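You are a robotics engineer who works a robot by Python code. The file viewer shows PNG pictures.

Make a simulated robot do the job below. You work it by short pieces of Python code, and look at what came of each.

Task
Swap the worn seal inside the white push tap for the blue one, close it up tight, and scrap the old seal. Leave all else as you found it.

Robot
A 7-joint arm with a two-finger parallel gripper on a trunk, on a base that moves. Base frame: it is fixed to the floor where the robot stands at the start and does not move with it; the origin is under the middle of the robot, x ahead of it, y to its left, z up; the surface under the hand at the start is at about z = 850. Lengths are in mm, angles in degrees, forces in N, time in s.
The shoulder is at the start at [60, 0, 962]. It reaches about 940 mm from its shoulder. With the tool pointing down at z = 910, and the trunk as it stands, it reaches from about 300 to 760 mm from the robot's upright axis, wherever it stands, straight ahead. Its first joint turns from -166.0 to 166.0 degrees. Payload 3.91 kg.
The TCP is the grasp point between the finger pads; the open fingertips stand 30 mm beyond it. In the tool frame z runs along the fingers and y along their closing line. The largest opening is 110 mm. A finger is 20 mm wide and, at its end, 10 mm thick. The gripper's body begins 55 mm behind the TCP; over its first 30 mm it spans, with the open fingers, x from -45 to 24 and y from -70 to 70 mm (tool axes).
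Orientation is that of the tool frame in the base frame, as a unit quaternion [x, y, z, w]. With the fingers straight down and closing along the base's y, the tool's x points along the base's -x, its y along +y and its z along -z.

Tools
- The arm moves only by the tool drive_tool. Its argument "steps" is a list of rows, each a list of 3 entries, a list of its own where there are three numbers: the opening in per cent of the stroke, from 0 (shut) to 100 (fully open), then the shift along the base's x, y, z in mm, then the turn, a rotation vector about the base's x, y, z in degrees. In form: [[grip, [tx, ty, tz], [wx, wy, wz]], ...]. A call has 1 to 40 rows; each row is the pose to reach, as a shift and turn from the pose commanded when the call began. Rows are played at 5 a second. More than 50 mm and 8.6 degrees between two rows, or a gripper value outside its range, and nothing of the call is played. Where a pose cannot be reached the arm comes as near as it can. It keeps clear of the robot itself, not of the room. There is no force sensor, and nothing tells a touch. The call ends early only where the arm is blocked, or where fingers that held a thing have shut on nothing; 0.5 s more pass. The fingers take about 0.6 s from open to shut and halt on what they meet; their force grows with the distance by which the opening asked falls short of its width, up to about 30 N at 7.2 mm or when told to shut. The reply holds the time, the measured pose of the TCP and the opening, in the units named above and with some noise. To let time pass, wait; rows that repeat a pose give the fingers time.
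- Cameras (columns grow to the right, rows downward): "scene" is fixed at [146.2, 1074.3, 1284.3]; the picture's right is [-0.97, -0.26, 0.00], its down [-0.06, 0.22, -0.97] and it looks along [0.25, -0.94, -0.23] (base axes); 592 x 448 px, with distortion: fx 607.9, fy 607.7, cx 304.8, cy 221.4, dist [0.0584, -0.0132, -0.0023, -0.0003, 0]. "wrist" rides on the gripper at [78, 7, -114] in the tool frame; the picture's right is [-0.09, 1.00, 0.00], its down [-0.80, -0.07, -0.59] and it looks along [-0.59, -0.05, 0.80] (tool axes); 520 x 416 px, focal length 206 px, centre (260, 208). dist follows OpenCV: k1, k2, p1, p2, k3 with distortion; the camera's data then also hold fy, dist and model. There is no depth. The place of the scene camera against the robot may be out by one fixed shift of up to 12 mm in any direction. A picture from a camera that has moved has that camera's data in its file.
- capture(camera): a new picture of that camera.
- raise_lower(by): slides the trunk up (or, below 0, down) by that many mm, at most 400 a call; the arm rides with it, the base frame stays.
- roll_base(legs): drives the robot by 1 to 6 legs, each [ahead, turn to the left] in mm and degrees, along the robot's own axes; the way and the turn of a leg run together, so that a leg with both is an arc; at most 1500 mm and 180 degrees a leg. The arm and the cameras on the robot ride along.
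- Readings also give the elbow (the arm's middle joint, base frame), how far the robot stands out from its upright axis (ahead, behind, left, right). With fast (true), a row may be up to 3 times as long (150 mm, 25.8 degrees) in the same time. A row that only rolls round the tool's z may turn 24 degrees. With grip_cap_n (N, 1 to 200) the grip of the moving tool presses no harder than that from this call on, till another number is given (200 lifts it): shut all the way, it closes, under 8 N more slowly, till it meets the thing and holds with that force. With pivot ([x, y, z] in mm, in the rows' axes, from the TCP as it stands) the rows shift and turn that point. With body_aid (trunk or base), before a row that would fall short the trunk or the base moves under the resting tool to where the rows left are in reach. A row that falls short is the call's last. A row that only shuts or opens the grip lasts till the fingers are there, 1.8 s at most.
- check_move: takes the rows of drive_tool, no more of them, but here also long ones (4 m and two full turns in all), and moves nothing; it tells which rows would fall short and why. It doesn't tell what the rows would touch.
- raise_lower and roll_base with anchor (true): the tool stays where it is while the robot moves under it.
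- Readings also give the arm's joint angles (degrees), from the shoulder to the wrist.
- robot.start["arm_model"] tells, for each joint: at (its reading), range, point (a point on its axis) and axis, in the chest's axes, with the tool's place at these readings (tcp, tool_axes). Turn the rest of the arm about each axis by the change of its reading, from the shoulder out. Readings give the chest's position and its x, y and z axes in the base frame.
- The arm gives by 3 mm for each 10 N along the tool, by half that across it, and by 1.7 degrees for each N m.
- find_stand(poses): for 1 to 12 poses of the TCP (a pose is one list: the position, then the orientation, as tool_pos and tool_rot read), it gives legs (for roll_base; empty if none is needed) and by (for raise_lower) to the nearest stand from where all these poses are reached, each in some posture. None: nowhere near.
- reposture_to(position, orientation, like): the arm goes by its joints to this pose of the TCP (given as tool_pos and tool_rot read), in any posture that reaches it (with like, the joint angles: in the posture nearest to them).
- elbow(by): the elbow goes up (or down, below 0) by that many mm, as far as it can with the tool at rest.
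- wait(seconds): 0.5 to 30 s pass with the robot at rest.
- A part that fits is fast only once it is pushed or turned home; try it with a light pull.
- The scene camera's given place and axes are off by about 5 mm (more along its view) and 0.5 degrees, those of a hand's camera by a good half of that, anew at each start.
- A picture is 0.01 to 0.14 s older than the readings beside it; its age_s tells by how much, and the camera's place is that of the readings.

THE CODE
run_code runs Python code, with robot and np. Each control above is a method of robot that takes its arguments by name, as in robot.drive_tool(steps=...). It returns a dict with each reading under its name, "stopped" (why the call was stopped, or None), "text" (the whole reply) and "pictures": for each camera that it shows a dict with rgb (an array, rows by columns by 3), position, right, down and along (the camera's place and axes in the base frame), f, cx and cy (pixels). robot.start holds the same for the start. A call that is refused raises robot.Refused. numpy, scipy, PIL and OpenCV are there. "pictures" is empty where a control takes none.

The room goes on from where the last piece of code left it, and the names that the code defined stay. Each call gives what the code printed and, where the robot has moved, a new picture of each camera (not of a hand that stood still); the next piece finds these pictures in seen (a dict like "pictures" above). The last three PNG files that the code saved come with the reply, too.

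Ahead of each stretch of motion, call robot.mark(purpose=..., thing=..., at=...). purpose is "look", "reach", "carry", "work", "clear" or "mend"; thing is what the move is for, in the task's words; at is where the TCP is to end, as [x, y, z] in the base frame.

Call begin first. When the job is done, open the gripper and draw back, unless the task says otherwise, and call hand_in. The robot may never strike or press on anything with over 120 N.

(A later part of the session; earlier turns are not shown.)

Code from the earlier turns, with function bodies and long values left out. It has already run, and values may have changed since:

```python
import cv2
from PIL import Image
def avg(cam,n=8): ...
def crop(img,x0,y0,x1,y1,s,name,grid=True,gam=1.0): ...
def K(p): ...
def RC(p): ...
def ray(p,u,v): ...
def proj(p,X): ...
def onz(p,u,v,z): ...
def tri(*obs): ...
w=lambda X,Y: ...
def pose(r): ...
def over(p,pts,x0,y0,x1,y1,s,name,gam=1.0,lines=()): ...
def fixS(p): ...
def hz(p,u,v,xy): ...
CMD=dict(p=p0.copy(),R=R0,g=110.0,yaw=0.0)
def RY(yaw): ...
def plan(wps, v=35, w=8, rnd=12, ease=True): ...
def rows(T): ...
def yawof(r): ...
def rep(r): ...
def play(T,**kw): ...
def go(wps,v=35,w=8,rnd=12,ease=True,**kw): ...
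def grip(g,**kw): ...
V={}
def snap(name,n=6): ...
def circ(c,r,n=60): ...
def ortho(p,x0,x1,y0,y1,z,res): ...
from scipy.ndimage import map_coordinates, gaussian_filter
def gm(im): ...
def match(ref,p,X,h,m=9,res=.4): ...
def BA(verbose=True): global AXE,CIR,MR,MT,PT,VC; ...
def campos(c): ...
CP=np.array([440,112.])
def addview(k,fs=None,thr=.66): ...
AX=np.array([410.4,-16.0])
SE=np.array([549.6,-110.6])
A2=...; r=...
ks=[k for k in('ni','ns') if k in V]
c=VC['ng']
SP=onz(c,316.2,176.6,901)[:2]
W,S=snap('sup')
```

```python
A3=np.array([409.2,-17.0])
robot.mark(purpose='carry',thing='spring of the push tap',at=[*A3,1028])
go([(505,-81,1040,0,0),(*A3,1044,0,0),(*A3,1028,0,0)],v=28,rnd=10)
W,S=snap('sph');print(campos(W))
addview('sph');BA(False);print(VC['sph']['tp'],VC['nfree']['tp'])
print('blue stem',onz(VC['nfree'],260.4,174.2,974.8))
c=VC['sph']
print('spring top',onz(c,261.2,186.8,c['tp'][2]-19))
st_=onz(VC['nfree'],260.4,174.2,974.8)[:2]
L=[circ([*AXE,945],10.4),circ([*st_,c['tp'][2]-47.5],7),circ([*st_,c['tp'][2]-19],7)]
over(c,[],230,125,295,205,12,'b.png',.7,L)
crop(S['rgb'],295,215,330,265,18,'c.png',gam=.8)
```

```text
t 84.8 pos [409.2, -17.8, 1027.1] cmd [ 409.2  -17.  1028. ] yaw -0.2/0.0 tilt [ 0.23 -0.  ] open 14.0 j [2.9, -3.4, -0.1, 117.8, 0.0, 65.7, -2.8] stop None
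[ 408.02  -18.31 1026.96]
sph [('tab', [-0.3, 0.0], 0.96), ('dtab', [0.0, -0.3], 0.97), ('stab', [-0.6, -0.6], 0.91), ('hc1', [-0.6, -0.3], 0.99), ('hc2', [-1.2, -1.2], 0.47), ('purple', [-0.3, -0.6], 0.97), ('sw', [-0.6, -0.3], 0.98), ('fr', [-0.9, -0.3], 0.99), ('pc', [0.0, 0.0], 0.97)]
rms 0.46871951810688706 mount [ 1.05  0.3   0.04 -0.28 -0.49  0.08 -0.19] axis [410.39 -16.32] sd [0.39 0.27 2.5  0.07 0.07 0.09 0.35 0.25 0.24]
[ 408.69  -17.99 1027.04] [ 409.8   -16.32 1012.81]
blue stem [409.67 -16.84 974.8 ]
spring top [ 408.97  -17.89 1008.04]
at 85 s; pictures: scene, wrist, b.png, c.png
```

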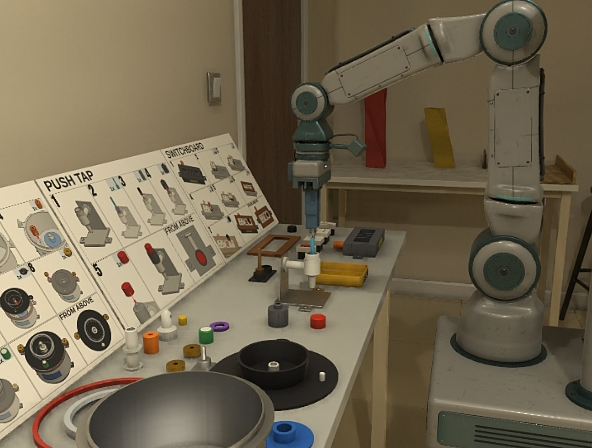

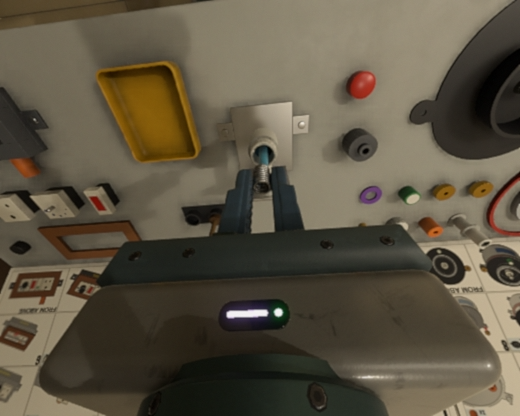

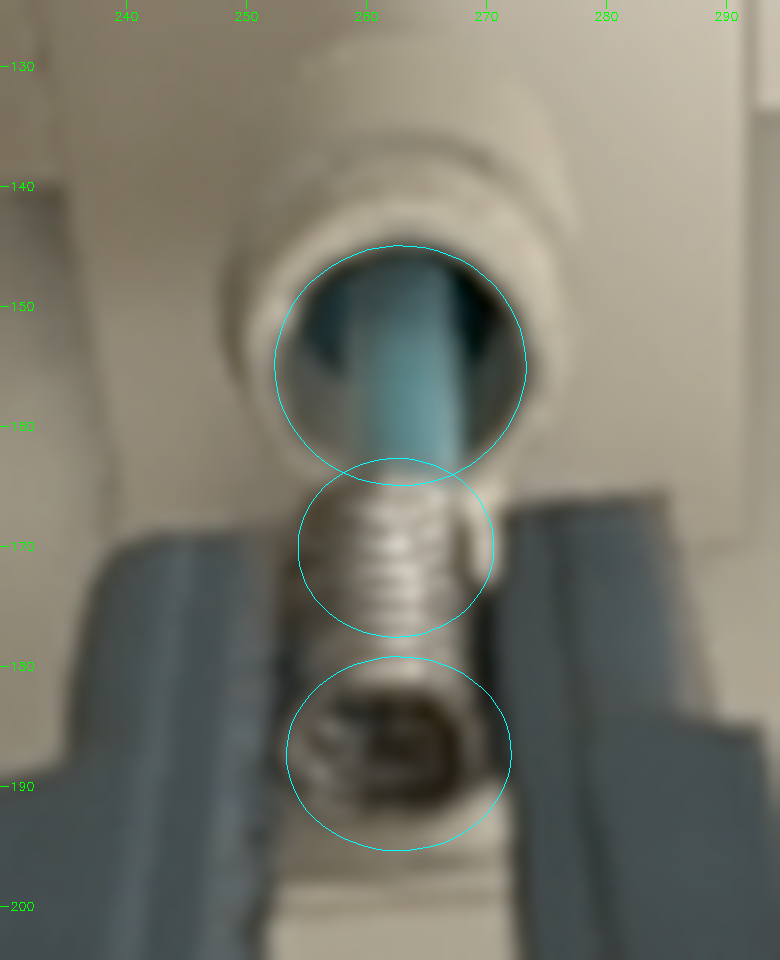

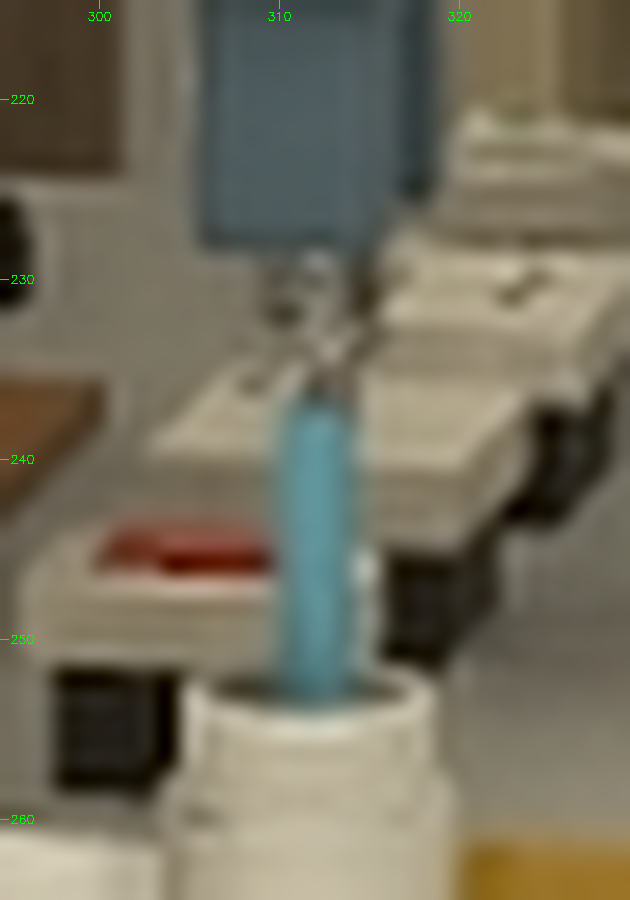

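```python
A3=np.array([409.7,-16.2])
robot.mark(purpose='carry',thing='spring of the push tap',at=[410.2,-16.2,977.5])
r=play([[*A3,1027,0,0],[*A3,1024.5,0,0],[*A3,1021,0,0],[*A3,1017,0,0]])
W,S=snap('si',4);print(campos(W))
Image.fromarray(np.hstack([crop(V[k][0]['rgb'],230,125,295,215,9,None,gam=.7) for k in ('sph','si')])).save('b.png')
Image.fromarray(np.hstack([crop(V[k][1]['rgb'],290,210,335,275,13,None,gam=.8) for k in ('sph','si')])).save('c.png')
```

```text
t 86.1 pos [409.0, -16.8, 1016.3] cmd [ 409.7  -16.2 1017. ] yaw -0.2/0.0 tilt [ 0.11 -0.  ] open 14.0 j [2.8, -2.8, 0.0, 119.1, 0.1, 63.8, -2.6] stop None
[ 409.14  -16.8  1016.13]
at 86 s; pictures: scene, wrist, b.png, c.png
```

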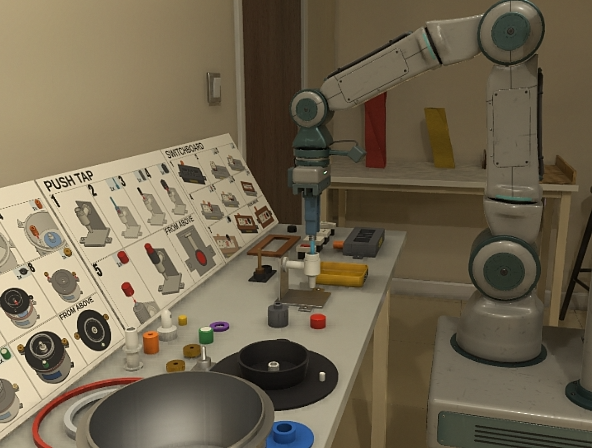

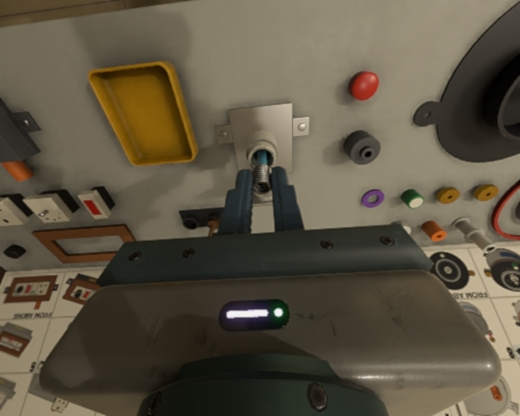

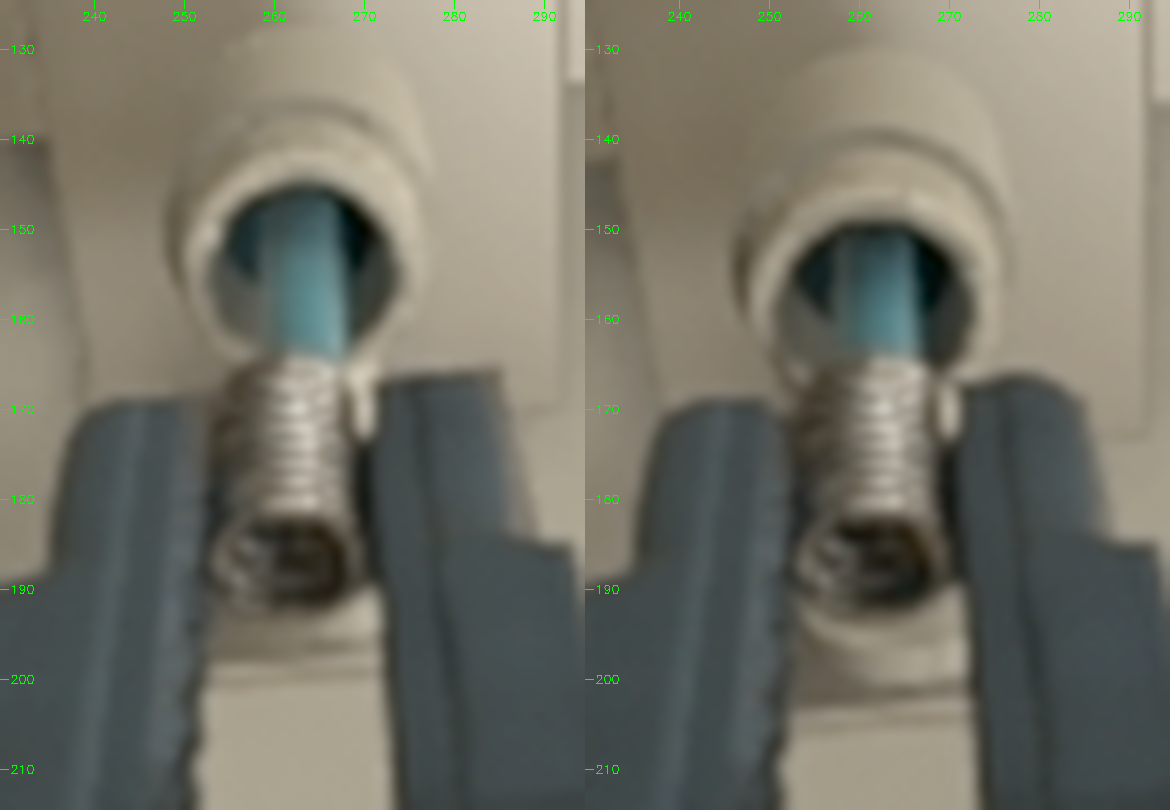

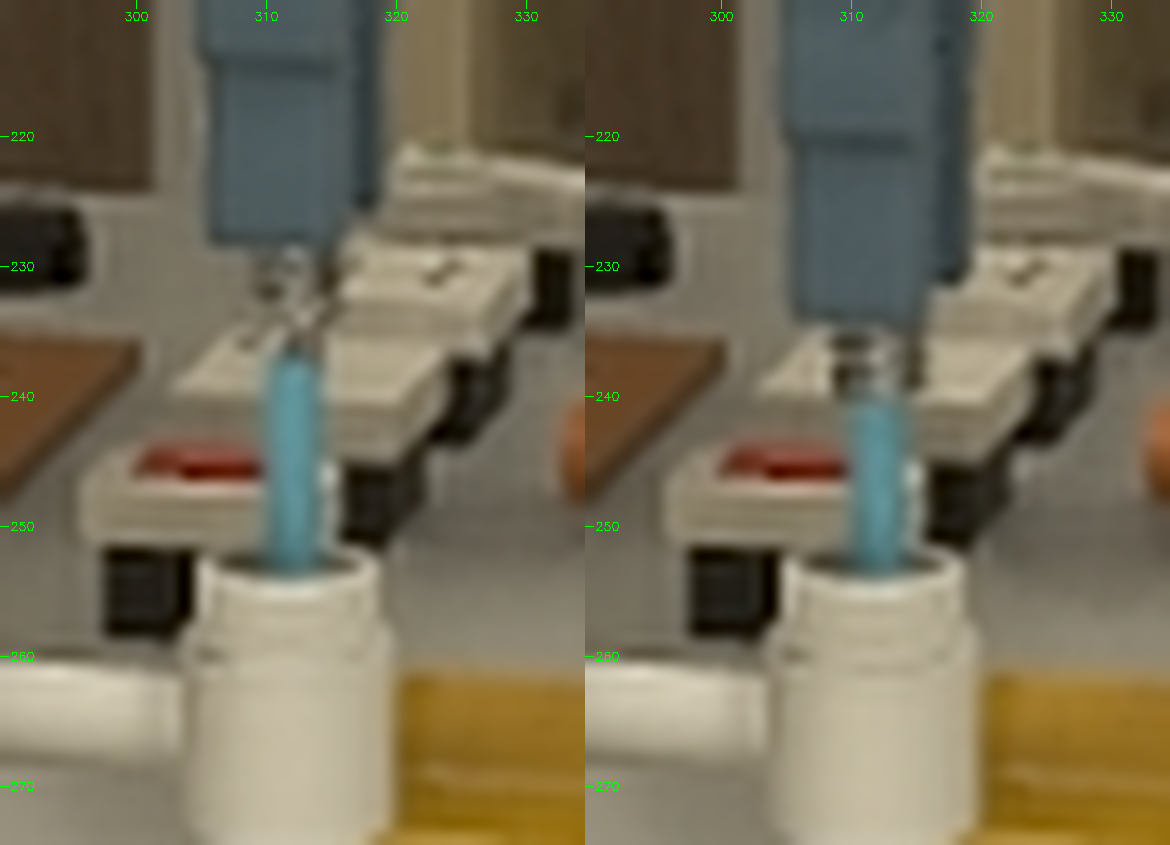

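```python
robot.mark(purpose='carry',thing='spring of the push tap',at=[410.6,-15.9,978])
go([(410.6,-15.9,978,0,0)],v=9)
W,S=snap('ss',4)
robot.mark(purpose='clear',thing='spring of the push tap',at=[*AX,1014])
grip(28,grip_cap_n=200)
go([(*AX,1014,0,31)],v=22)
W,S=snap('sfree');addview('sfree')
Image.fromarray(np.hstack([crop(V[k][0]['rgb'],235,125,290,195,7,None,gam=.7) for k in('sh','sfree')]+[crop(V[k][1]['rgb'],295,215,330,285,7,None,gam=.8) for k in('sh','sfree')])).save('a.png')
robot.mark(purpose='reach',thing='grey cap of the push tap',at=[*CP,886.5])
go([(434,90,1014,0,50),(440.3,112.3,955,0,52),(440.3,112.3,886.5,0,52)],v=32,rnd=16)
W,S=snap('cpre');print(campos(W))
Image.fromarray(np.hstack([crop(V[k][0]['rgb'],220,140,305,230,7,None,gam=.6) for k in('crel','cpre')])).save('b.png')
crop(S['rgb'],285,215,340,290,13,'c.png',gam=.8)
```

```text
t 87.8 pos [409.6, -16.7, 978.4] cmd [410.6 -15.9 978. ] yaw -0.2/0.0 tilt [0.11 0.11] open 14.0 j [2.7, -0.2, 0.0, 123.0, 0.1, 57.3, -2.6] stop None
t 88.3 pos [409.6, -16.6, 978.3] cmd [410.6 -15.9 978. ] yaw -0.2/0.0 tilt [0.11 0.11] open 27.9 j [2.7, -0.2, 0.1, 123.1, 0.0, 57.3, -2.6] stop None
t 89.5 pos [409.9, -16.5, 1015.1] cmd [ 410.4  -16.  1014. ] yaw -0.2/0.0 tilt [0.11 0.11] open 31.2 j [2.7, -2.5, 0.1, 119.2, 0.0, 63.5, -2.5] stop None
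sfree [('tab', [-0.3, -0.3], 0.94), ('dtab', [-0.3, -0.9], 0.96), ('stab', [-0.9, -1.5], 0.9), ('hc1', [-0.9, -0.9], 0.97), ('hc2', [3.9, 1.5], 0.14), ('purple', [-0.6, -0.9], 0.98), ('sw', [-0.6, -1.5], 0.97), ('fr', [-0.3, -1.2], 0.97), ('pc', [-0.3, -0.3], 0.96)]
t 91.8 pos [442.2, 113.8, 886.8] cmd [440.3 112.3 886.5] yaw 0.2/0.0 tilt [-0.    0.34] open 52.9 j [-8.4, 14.3, 9.3, 122.4, -3.6, 43.7, 19.8] stop None
[441.51 113.25 886.54]
at 92 s; pictures: scene, wrist, a.png, b.png, c.png
```

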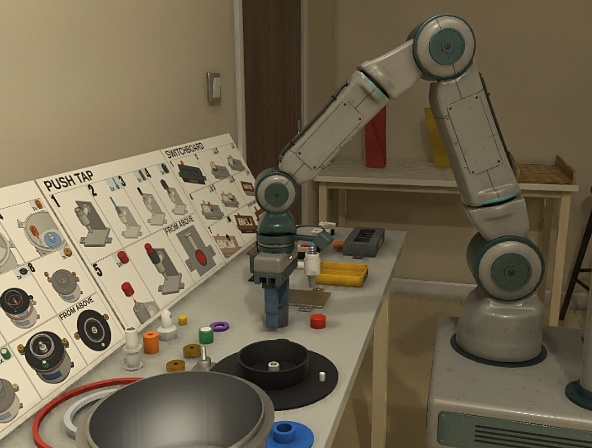

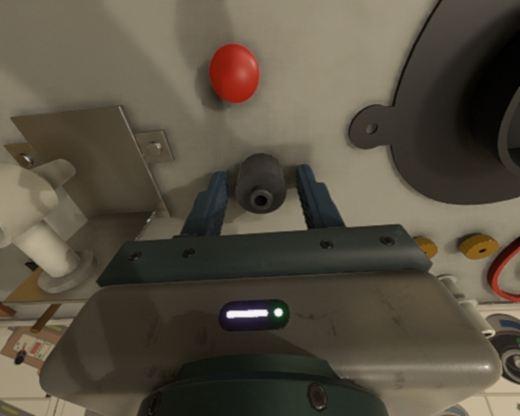

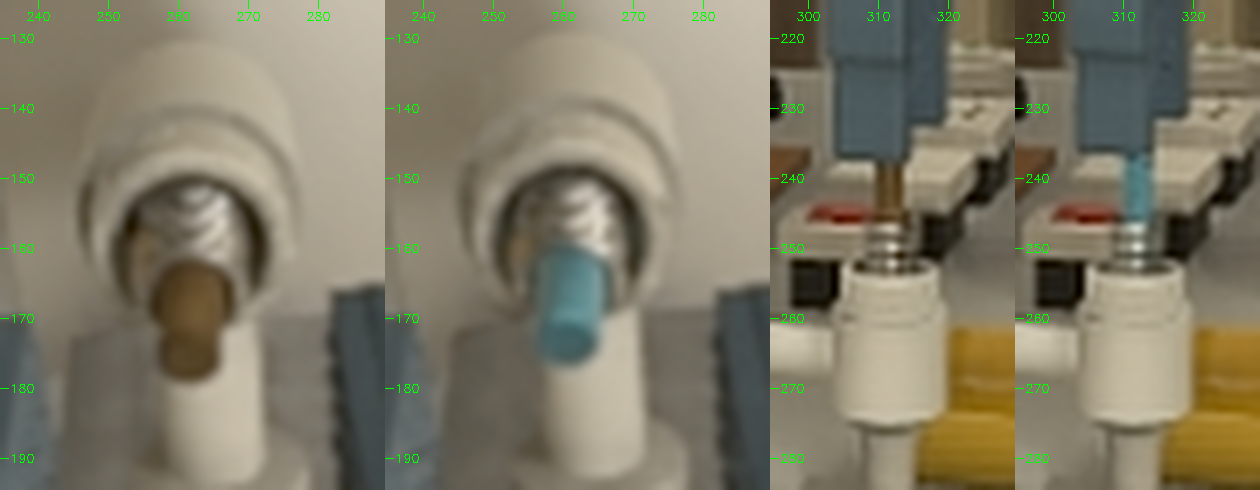

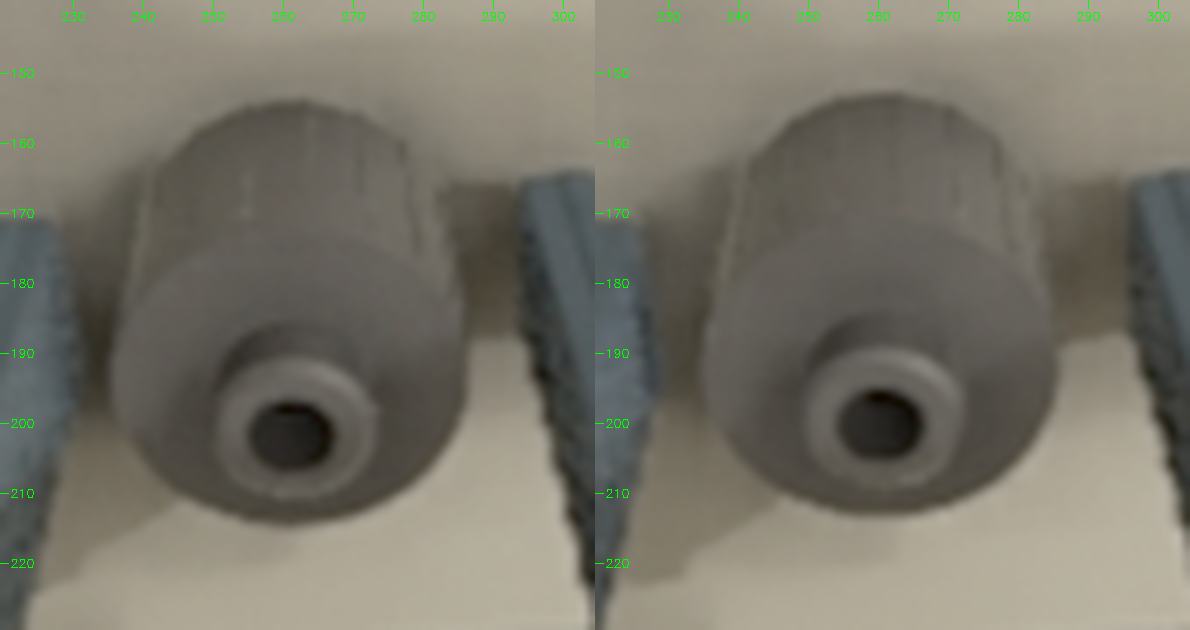

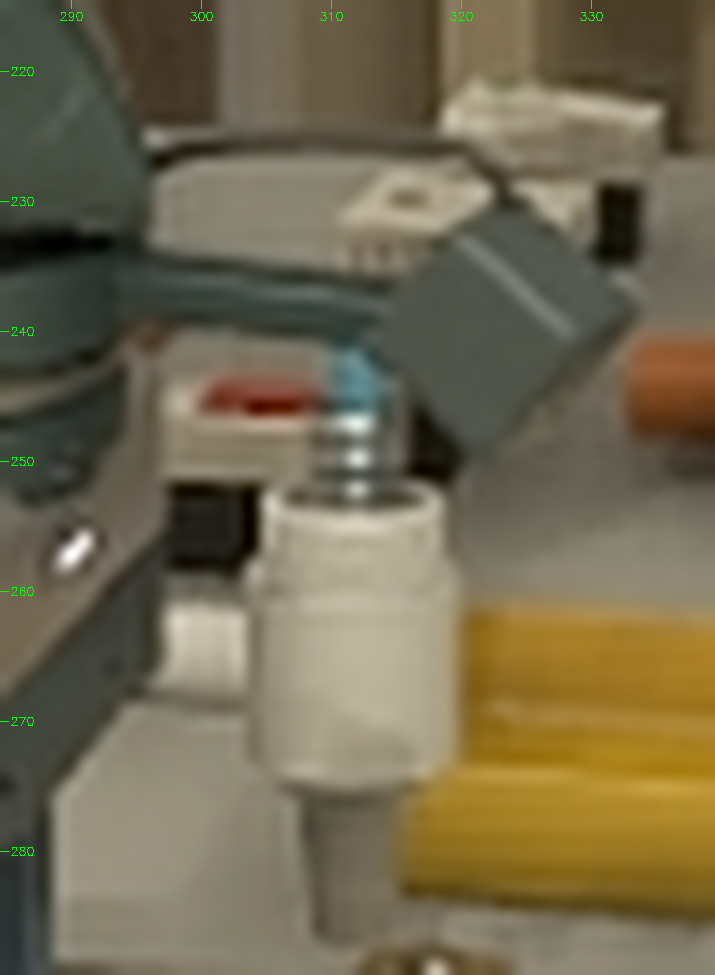

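```python
C2=np.array([439.1,111.7])
robot.mark(purpose='reach',thing='grey cap of the push tap',at=[*C2,886.5])
play([[*C2,886.5,0,46],[*C2,886.5,0,0]])
W,S=snap('cg5')
robot.mark(purpose='carry',thing='grey cap of the push tap',at=[*AX,1020])
go([(*C2,965,0,0),(436,98,1035,0,0),(*AX,1037,0,0),(*AX,1020,0,0)],v=30,rnd=12)
W,S=snap('ch');addview('ch');BA(False);c=VC['ch'];print(c['tp'])
print('hole',onz(c,261.2,201.7,c['tp'][2]-1),'stem',onz(VC['sfree'],260.5,173.3,974.8))
Image.fromarray(np.hstack([crop(V[k][0]['rgb'],225,115,300,225,8,None,gam=.6) for k in('cup','ch')])).save('b.png')
crop(S['rgb'],285,205,340,280,13,'c.png',gam=.8)
```

```text
t 93.0 pos [439.7, 111.9, 886.4] cmd [439.1 111.7 886.5] yaw 0.0/0.0 tilt [-0.23  0.23] open 35.2 j [-8.3, 14.1, 9.2, 122.8, -3.6, 43.2, 19.9] stop None
t 95.9 pos [410.1, -17.0, 1020.1] cmd [ 410.4  -16.  1020. ] yaw 0.0/0.0 tilt [-0.11  0.23] open 35.2 j [2.3, -2.8, -0.3, 118.6, -0.2, 64.1, -2.5] stop None
ch [('tab', [0.0, -0.3], 0.96), ('dtab', [0.0, -0.6], 0.96), ('stab', [0.3, -0.9], 0.92), ('hc1', [-0.6, -0.3], 0.98), ('hc2', [1.5, -3.9], 0.04), ('purple', [-0.3, -0.9], 0.97), ('sw', [0.3, -0.6], 0.97), ('fr', [0.0, -0.3], 0.97), ('pc', [0.0, -0.6], 0.97)]
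rms 0.4587436141954272 mount [ 1.1   0.3  -0.03 -0.29 -0.49  0.06 -0.18] axis [410.38 -16.34] sd [0.39 0.27 2.5  0.07 0.07 0.09 0.34 0.25 0.24]
[ 410.71  -16.98 1019.67]
hole [ 411.97  -16.97 1018.67] stem [409.76 -16.42 974.8 ]
at 96 s; pictures: scene, wrist, b.png, c.png
```

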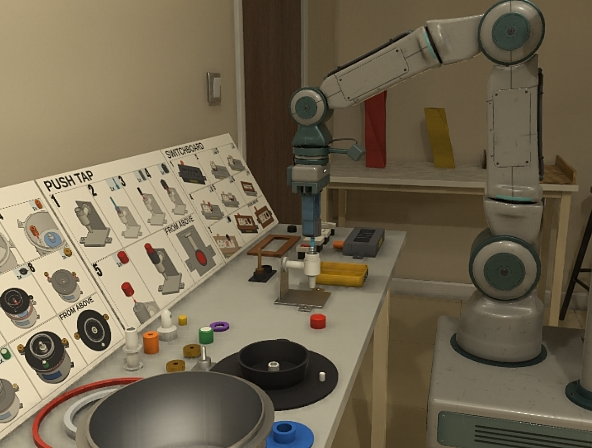

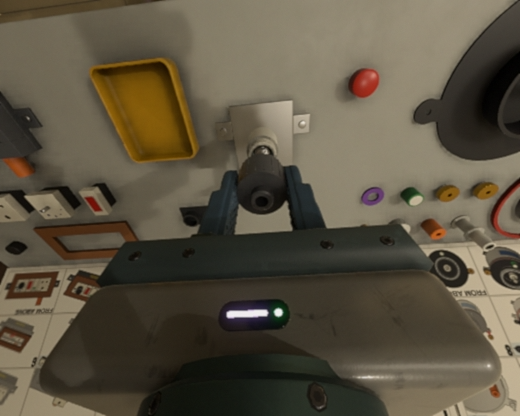

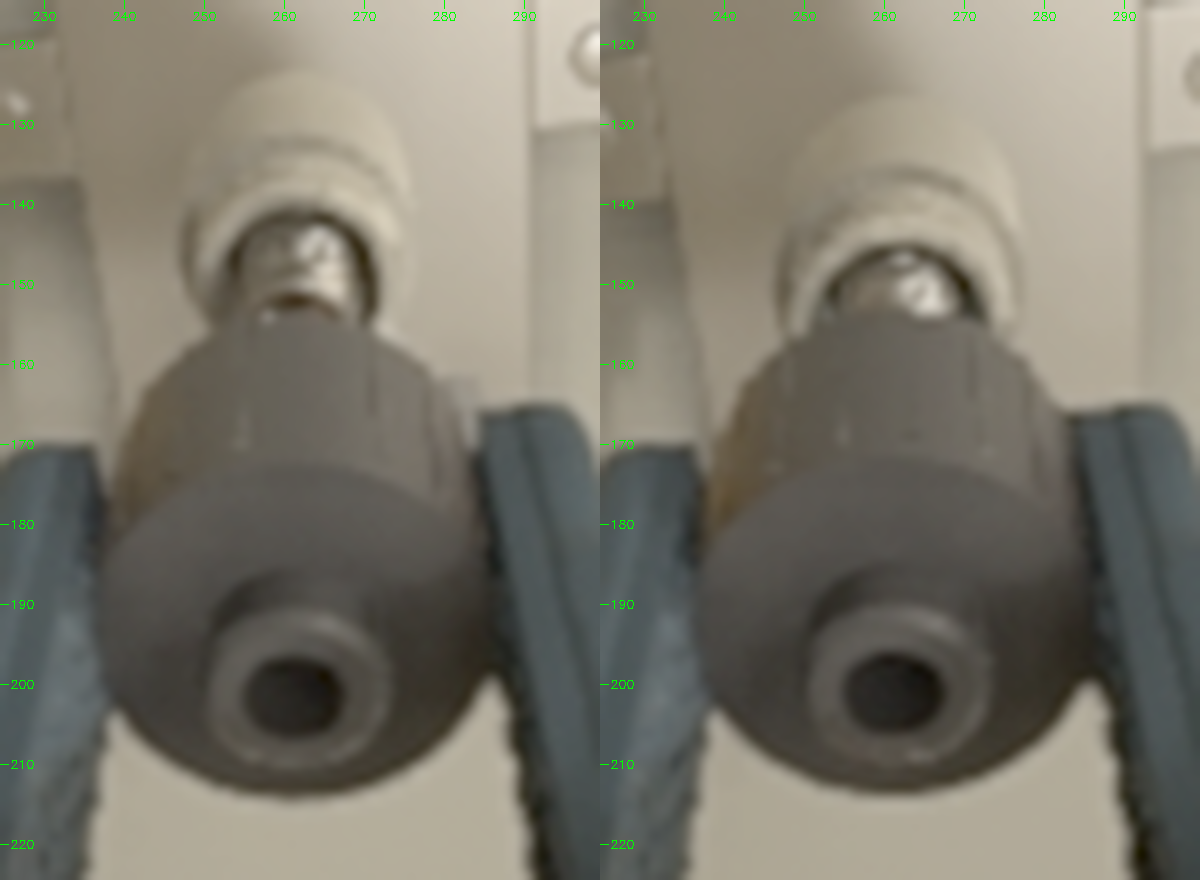

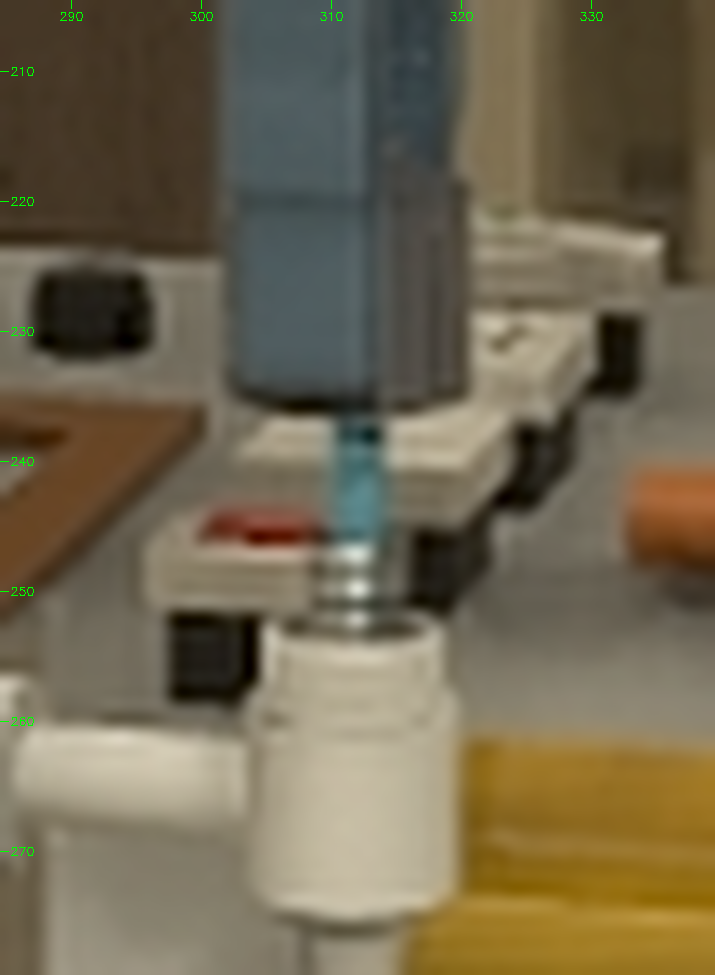

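```python
A4=np.array([410.2,-15.7])
robot.mark(purpose='carry',thing='grey cap of the push tap',at=[*A4,976])
r=play([[*A4,z,0,0] for z in(1016,1009,1001,994,989,985.5,982,979,976)])
W,S=snap('cs');print(campos(W))
Image.fromarray(np.hstack([crop(V[k][0]['rgb'],225,125,300,225,8,None,gam=.6) for k in('cu4','cs')])).save('b.png')
Image.fromarray(np.hstack([crop(V[k][1]['rgb'],285,210,340,290,10,None,gam=.8) for k in('cu4','cs')])).save('c.png')
```

```text
t 97.9 pos [409.3, -14.6, 977.6] cmd [410.2 -15.7 976. ] yaw 0.0/0.0 tilt [-0.34  0.23] open 35.2 j [2.2, -0.4, -0.3, 123.4, -0.3, 56.7, -2.3] stop None
[409.11 -16.69 978.36]
at 98 s; pictures: scene, wrist, b.png, c.png
```

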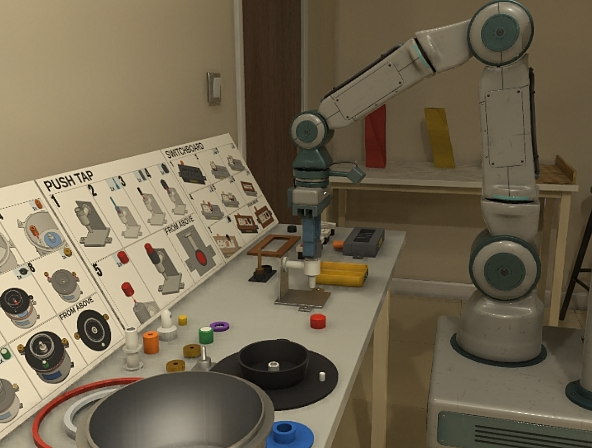

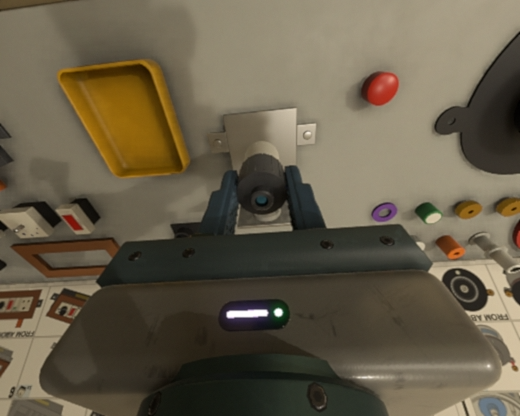

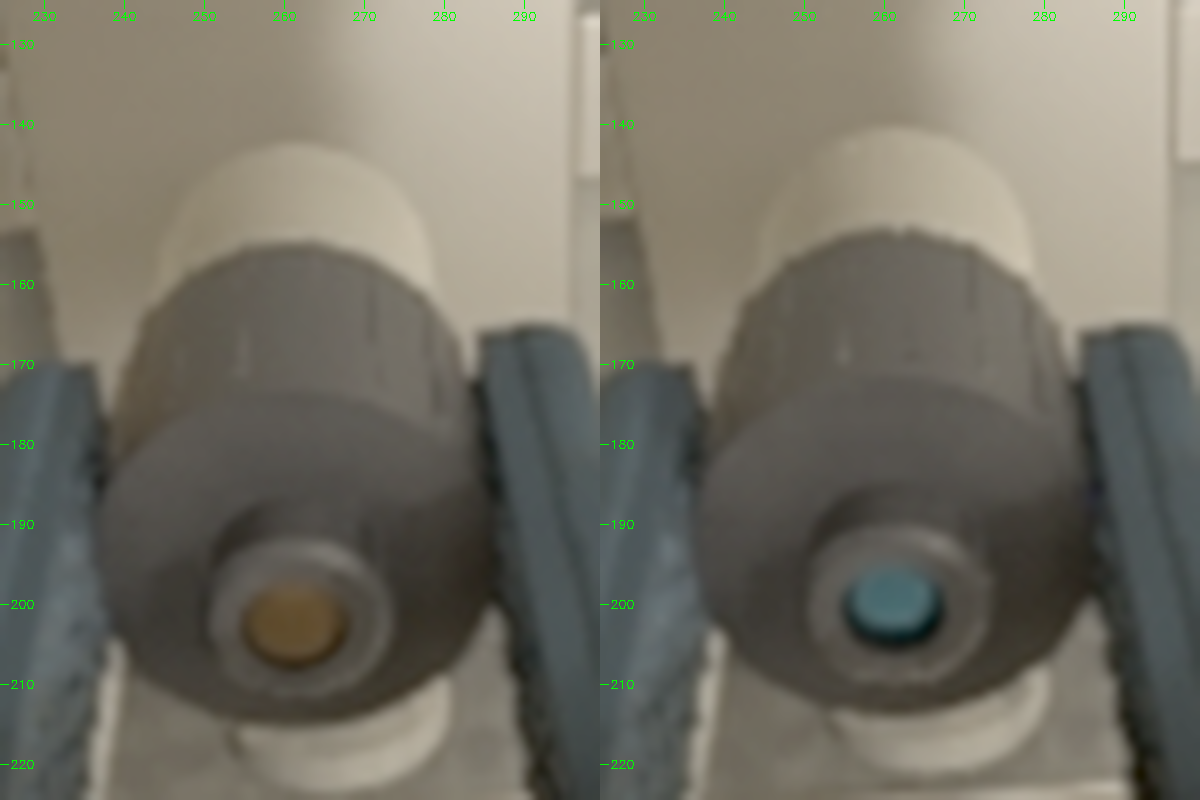

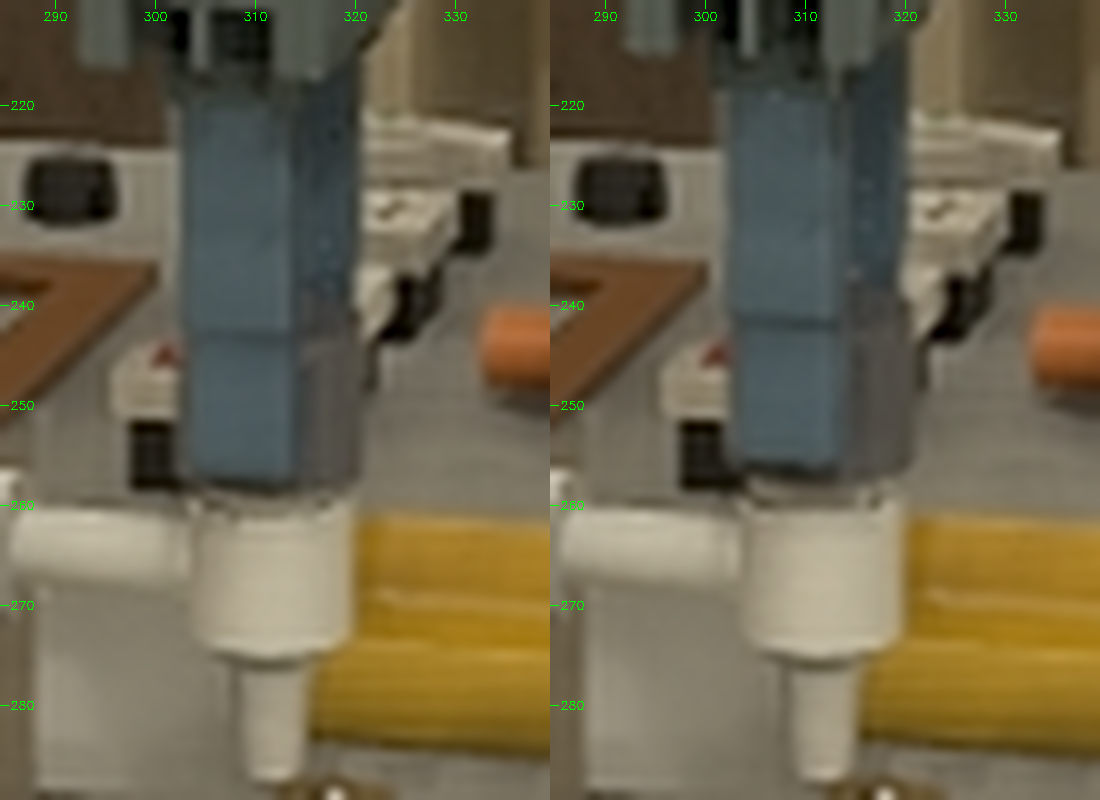

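```python
AX=np.array([410.4,-16.1])
robot.mark(purpose='work',thing='grey cap of the push tap',at=[*AX,974])
go([(*AX,974.8,-10,0),(*AX,974,-163,0)],w=14,rnd=0)
W,S=snap('t1');print(campos(W))
def regrip(z):
    robot.mark(purpose='work',thing='grey cap of the push tap',at=[*AX,z])
    play([[*AX,z,CMD['yaw'],0],[*AX,z,CMD['yaw'],48]])
    go([(*AX,z,162,48)],w=23)
    grip(0)
regrip(976)
W,S=snap('t2a');print(campos(W))
robot.mark(purpose='work',thing='grey cap of the push tap',at=[*AX,972.5])
go([(*AX,974.3,145,0),(*AX,972.5,-165,0)],w=16,rnd=0)
W,S=snap('t2');print(campos(W))
Image.fromarray(np.hstack([crop(V[k][0]['rgb'],230,130,295,225,6,None,gam=.6) for k in('t1','t2a','t2')])).save('b.png')
Image.fromarray(np.hstack([crop(V[k][1]['rgb'],290,220,335,285,9,None,gam=.8) for k in('t1','t2a','t2')])).save('c.png')
```

```text
t 101.0 pos [409.2, -15.8, 976.1] cmd [410.4 -16.1 974. ] yaw -163.0/-163.0 tilt [ 0.37 -0.18] open 35.2 j [2.1, 0.1, -0.6, 123.1, 0.1, 57.2, 160.3] stop None
[410.1  -15.68 976.89]
t 101.6 pos [411.2, -14.9, 975.4] cmd [410.4 -16.1 976. ] yaw -163.0/-163.0 tilt [ 0.37 -0.18] open 48.1 j [2.0, 0.2, -0.6, 123.1, 0.1, 57.0, 160.4] stop None
t 105.3 pos [410.8, -16.4, 975.8] cmd [410.4 -16.1 976. ] yaw 162.1/162.0 tilt [0.17 0.32] open 48.1 j [1.5, -0.1, -1.1, 123.3, -0.2, 56.9, -164.6] stop None
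t 106.1 pos [410.8, -16.0, 975.7] cmd [410.4 -16.1 976. ] yaw 162.1/162.0 tilt [0.15 0.21] open 34.7 j [1.5, -0.1, -1.1, 123.3, -0.1, 56.9, -164.6] stop None
[411.16 -17.92 977.33]
t 111.1 pos [410.2, -15.8, 974.0] cmd [410.4 -16.1 972.5] yaw -164.9/-165.0 tilt [-0.13  0.1 ] open 34.6 j [0.8, 0.0, -1.9, 123.6, 0.0, 56.4, 162.3] stop None
[411.72 -16.64 973.62]
at 111 s; pictures: scene, wrist, b.png, c.png
```

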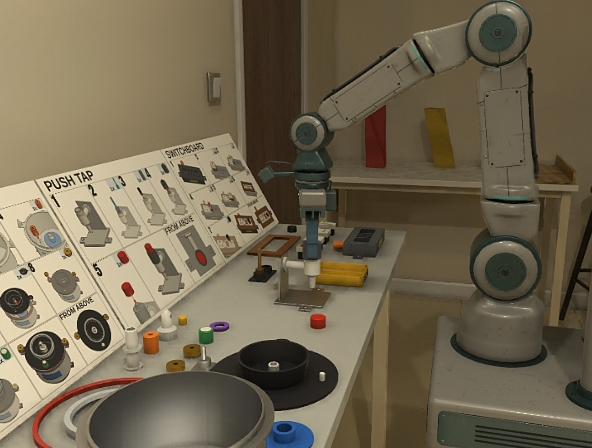

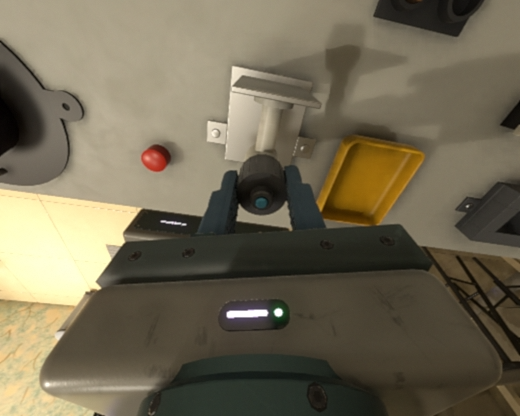

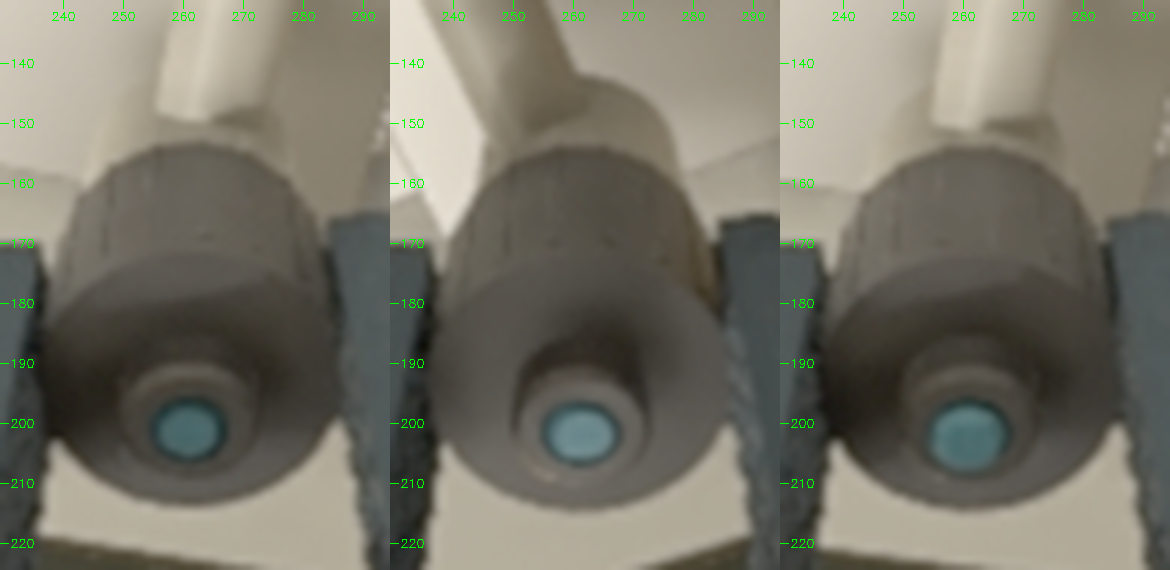

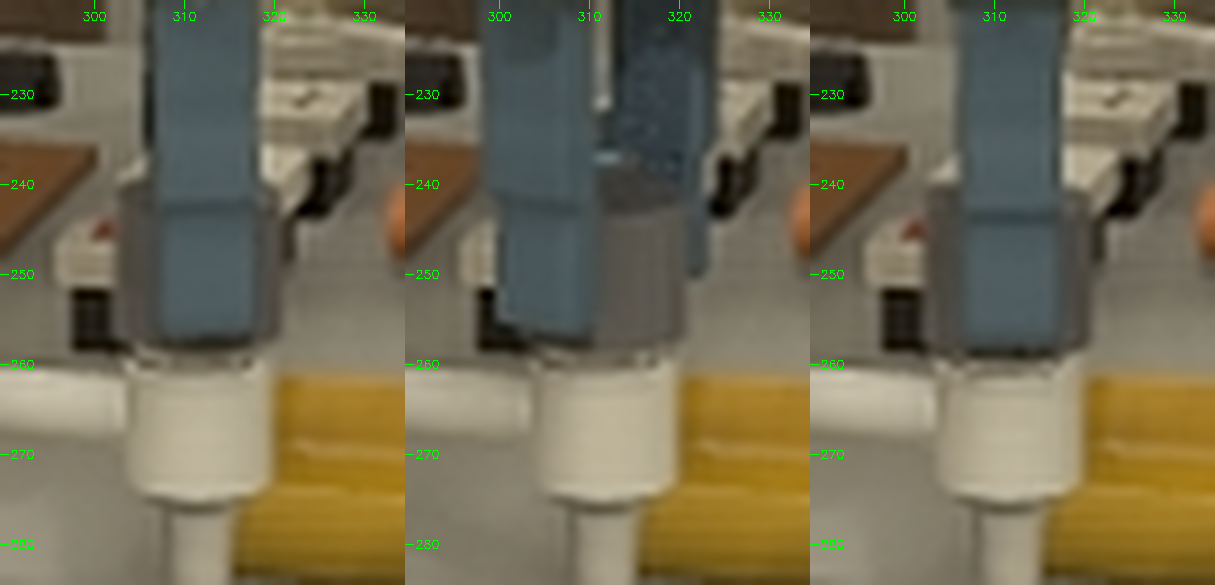

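```python
regrip(974.2)
W,S=snap('t3a',4)
robot.mark(purpose='work',thing='grey cap of the push tap',at=[*AX,971.3])
r=go([(*AX,971.3,-165,0)],w=16)
W,S=snap('t3');print(campos(W))
assert abs(yawof(r)[0]+165)<.7
regrip(972)
W,S=snap('t4a')
robot.mark(purpose='work',thing='grey cap of the push tap',at=[*AX,969.5])
r=go([(*AX,969.5,-120,0)],w=12)
W,S=snap('t4');print(campos(W))
Image.fromarray(np.hstack([crop(V[k][0]['rgb'],230,140,295,225,6,None,gam=.6) for k in('t3a','t3','t4a','t4')])).save('b.png')
Image.fromarray(np.hstack([crop(V[k][1]['rgb'],290,220,335,285,9,None,gam=.8) for k in('cg','t3','t4')])).save('c.png')
```

```text
t 111.9 pos [410.1, -15.8, 973.9] cmd [410.4 -16.1 974.2] yaw -164.9/-165.0 tilt [-0.13  0.1 ] open 48.6 j [0.8, -0.1, -1.8, 123.6, 0.0, 56.3, 162.4] stop None
t 115.8 pos [410.9, -16.2, 974.5] cmd [410.4 -16.1 974.2] yaw 162.1/162.0 tilt [0.26 0.19] open 48.6 j [1.0, 0.3, -1.5, 123.3, -0.1, 56.7, -164.5] stop None
t 116.4 pos [410.7, -16.5, 974.5] cmd [410.4 -16.1 974.2] yaw 162.1/162.0 tilt [0.24 0.08] open 35.0 j [1.1, 0.3, -1.5, 123.3, -0.1, 56.7, -164.5] stop None
t 121.4 pos [411.5, -15.4, 972.8] cmd [410.4 -16.1 971.3] yaw -165.1/-165.0 tilt [0.11 0.01] open 34.5 j [0.3, 0.3, -2.3, 123.5, 0.0, 56.2, 162.4] stop None
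[412.13 -17.02 971.56]
t 122.1 pos [409.7, -16.1, 972.8] cmd [410.4 -16.1 972. ] yaw -165.3/-165.0 tilt [0.11 0.01] open 48.0 j [0.3, 0.2, -2.3, 123.7, 0.0, 56.2, 162.7] stop None
t 126.0 pos [410.6, -17.6, 972.4] cmd [410.4 -16.1 972. ] yaw 162.1/162.0 tilt [ 0.21 -0.15] open 48.0 j [1.2, 0.3, -1.4, 123.6, 0.1, 56.2, -164.7] stop None
t 126.8 pos [410.5, -17.9, 972.3] cmd [410.4 -16.1 972. ] yaw 162.3/162.0 tilt [ 0.11 -0.02] open 35.0 j [1.3, 0.3, -1.4, 123.6, 0.1, 56.1, -164.9] stop None
t 132.5 pos [410.7, -15.6, 970.7] cmd [410.4 -16.1 969.5] yaw -119.3/-120.0 tilt [ 0. -0.] open 35.0 j [0.1, 0.4, -2.4, 123.8, 0.0, 55.9, 116.7] stop None
[412.28 -16.06 970.82]
at 132 s; pictures: scene, wrist, b.png, c.png
```

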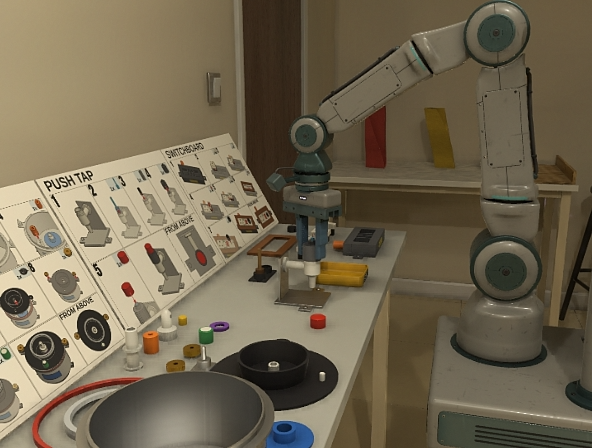

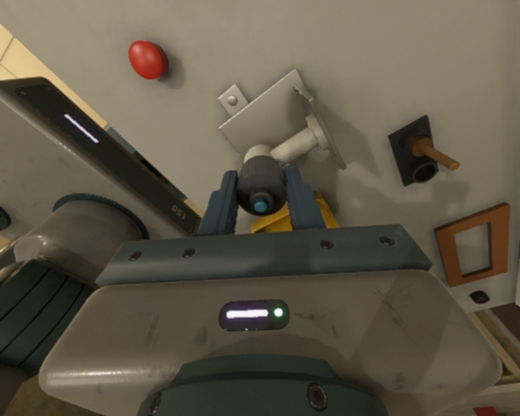

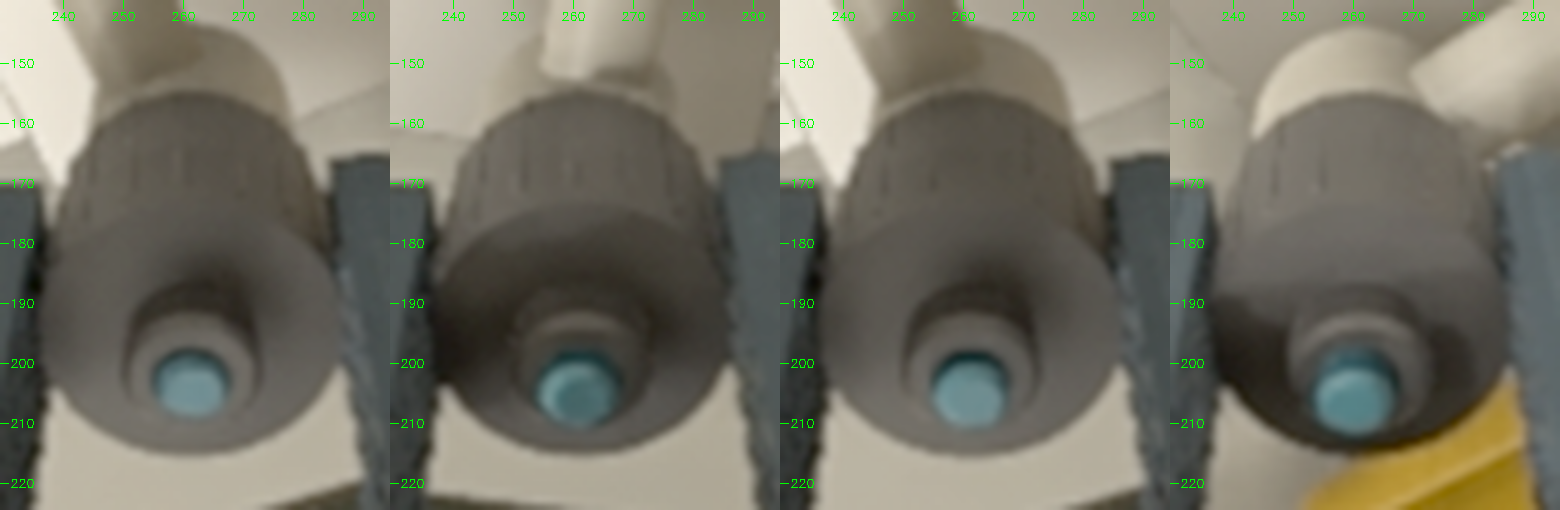

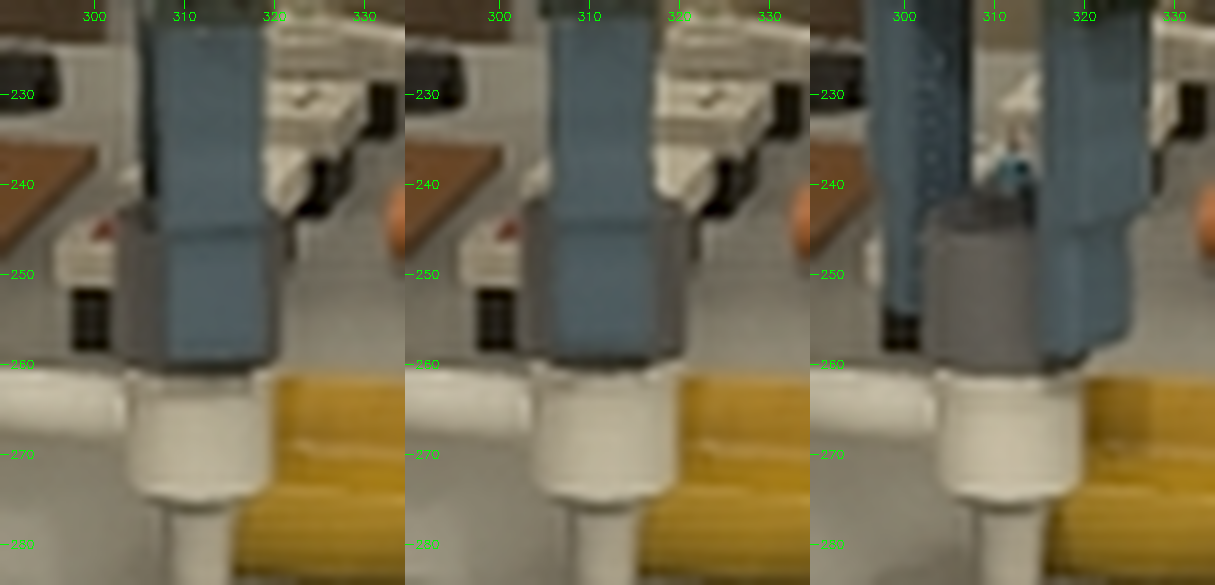

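```python
def unwrap(k):
    c=V[k][0]; a=np.radians(np.linspace(-65,65,520)); z=np.linspace(6,38,128)
    A,Z=np.meshgrid(a,z); Pt=np.stack([17.5*np.cos(A),17.5*np.sin(A),Z],-1).reshape(-1,3)
    q=MR.inv().apply(Pt-MT); uv=(q[:,:2]/q[:,2:]*FF+[259.5,207.5]).reshape(128,520,2).astype(np.float32)
    g=cv2.remap(c['rgbf'].mean(2).astype(np.float32),uv[...,0],uv[...,1],cv2.INTER_CUBIC); g=g-gaussian_filter(g,(0,25))
    return np.clip(128+g*14,0,255).astype(np.uint8)
robot.mark(purpose='work',thing='grey cap of the push tap',at=[*AX,969.5])
r=go([(*AX,969.5,-142,0)],w=6)
W,S=snap('t5',10)
Image.fromarray(np.vstack([unwrap(k) for k in('t4a','t4','t5','cg')])).resize((1040,1024)).save('a.png')
Image.fromarray(np.hstack([crop(V[k][0]['rgb'],230,140,295,225,9,None,gam=.6) for k in('t4','t5')])).save('b.png')
```

```text
t 133.9 pos [409.7, -16.8, 970.7] cmd [410.4 -16.1 969.5] yaw -141.4/-142.0 tilt [-0.07 -0.15] open 35.2 j [0.1, 0.4, -2.7, 123.9, 0.1, 55.8, 138.5] stop None
at 134 s; pictures: scene, wrist, a.png, b.png
```

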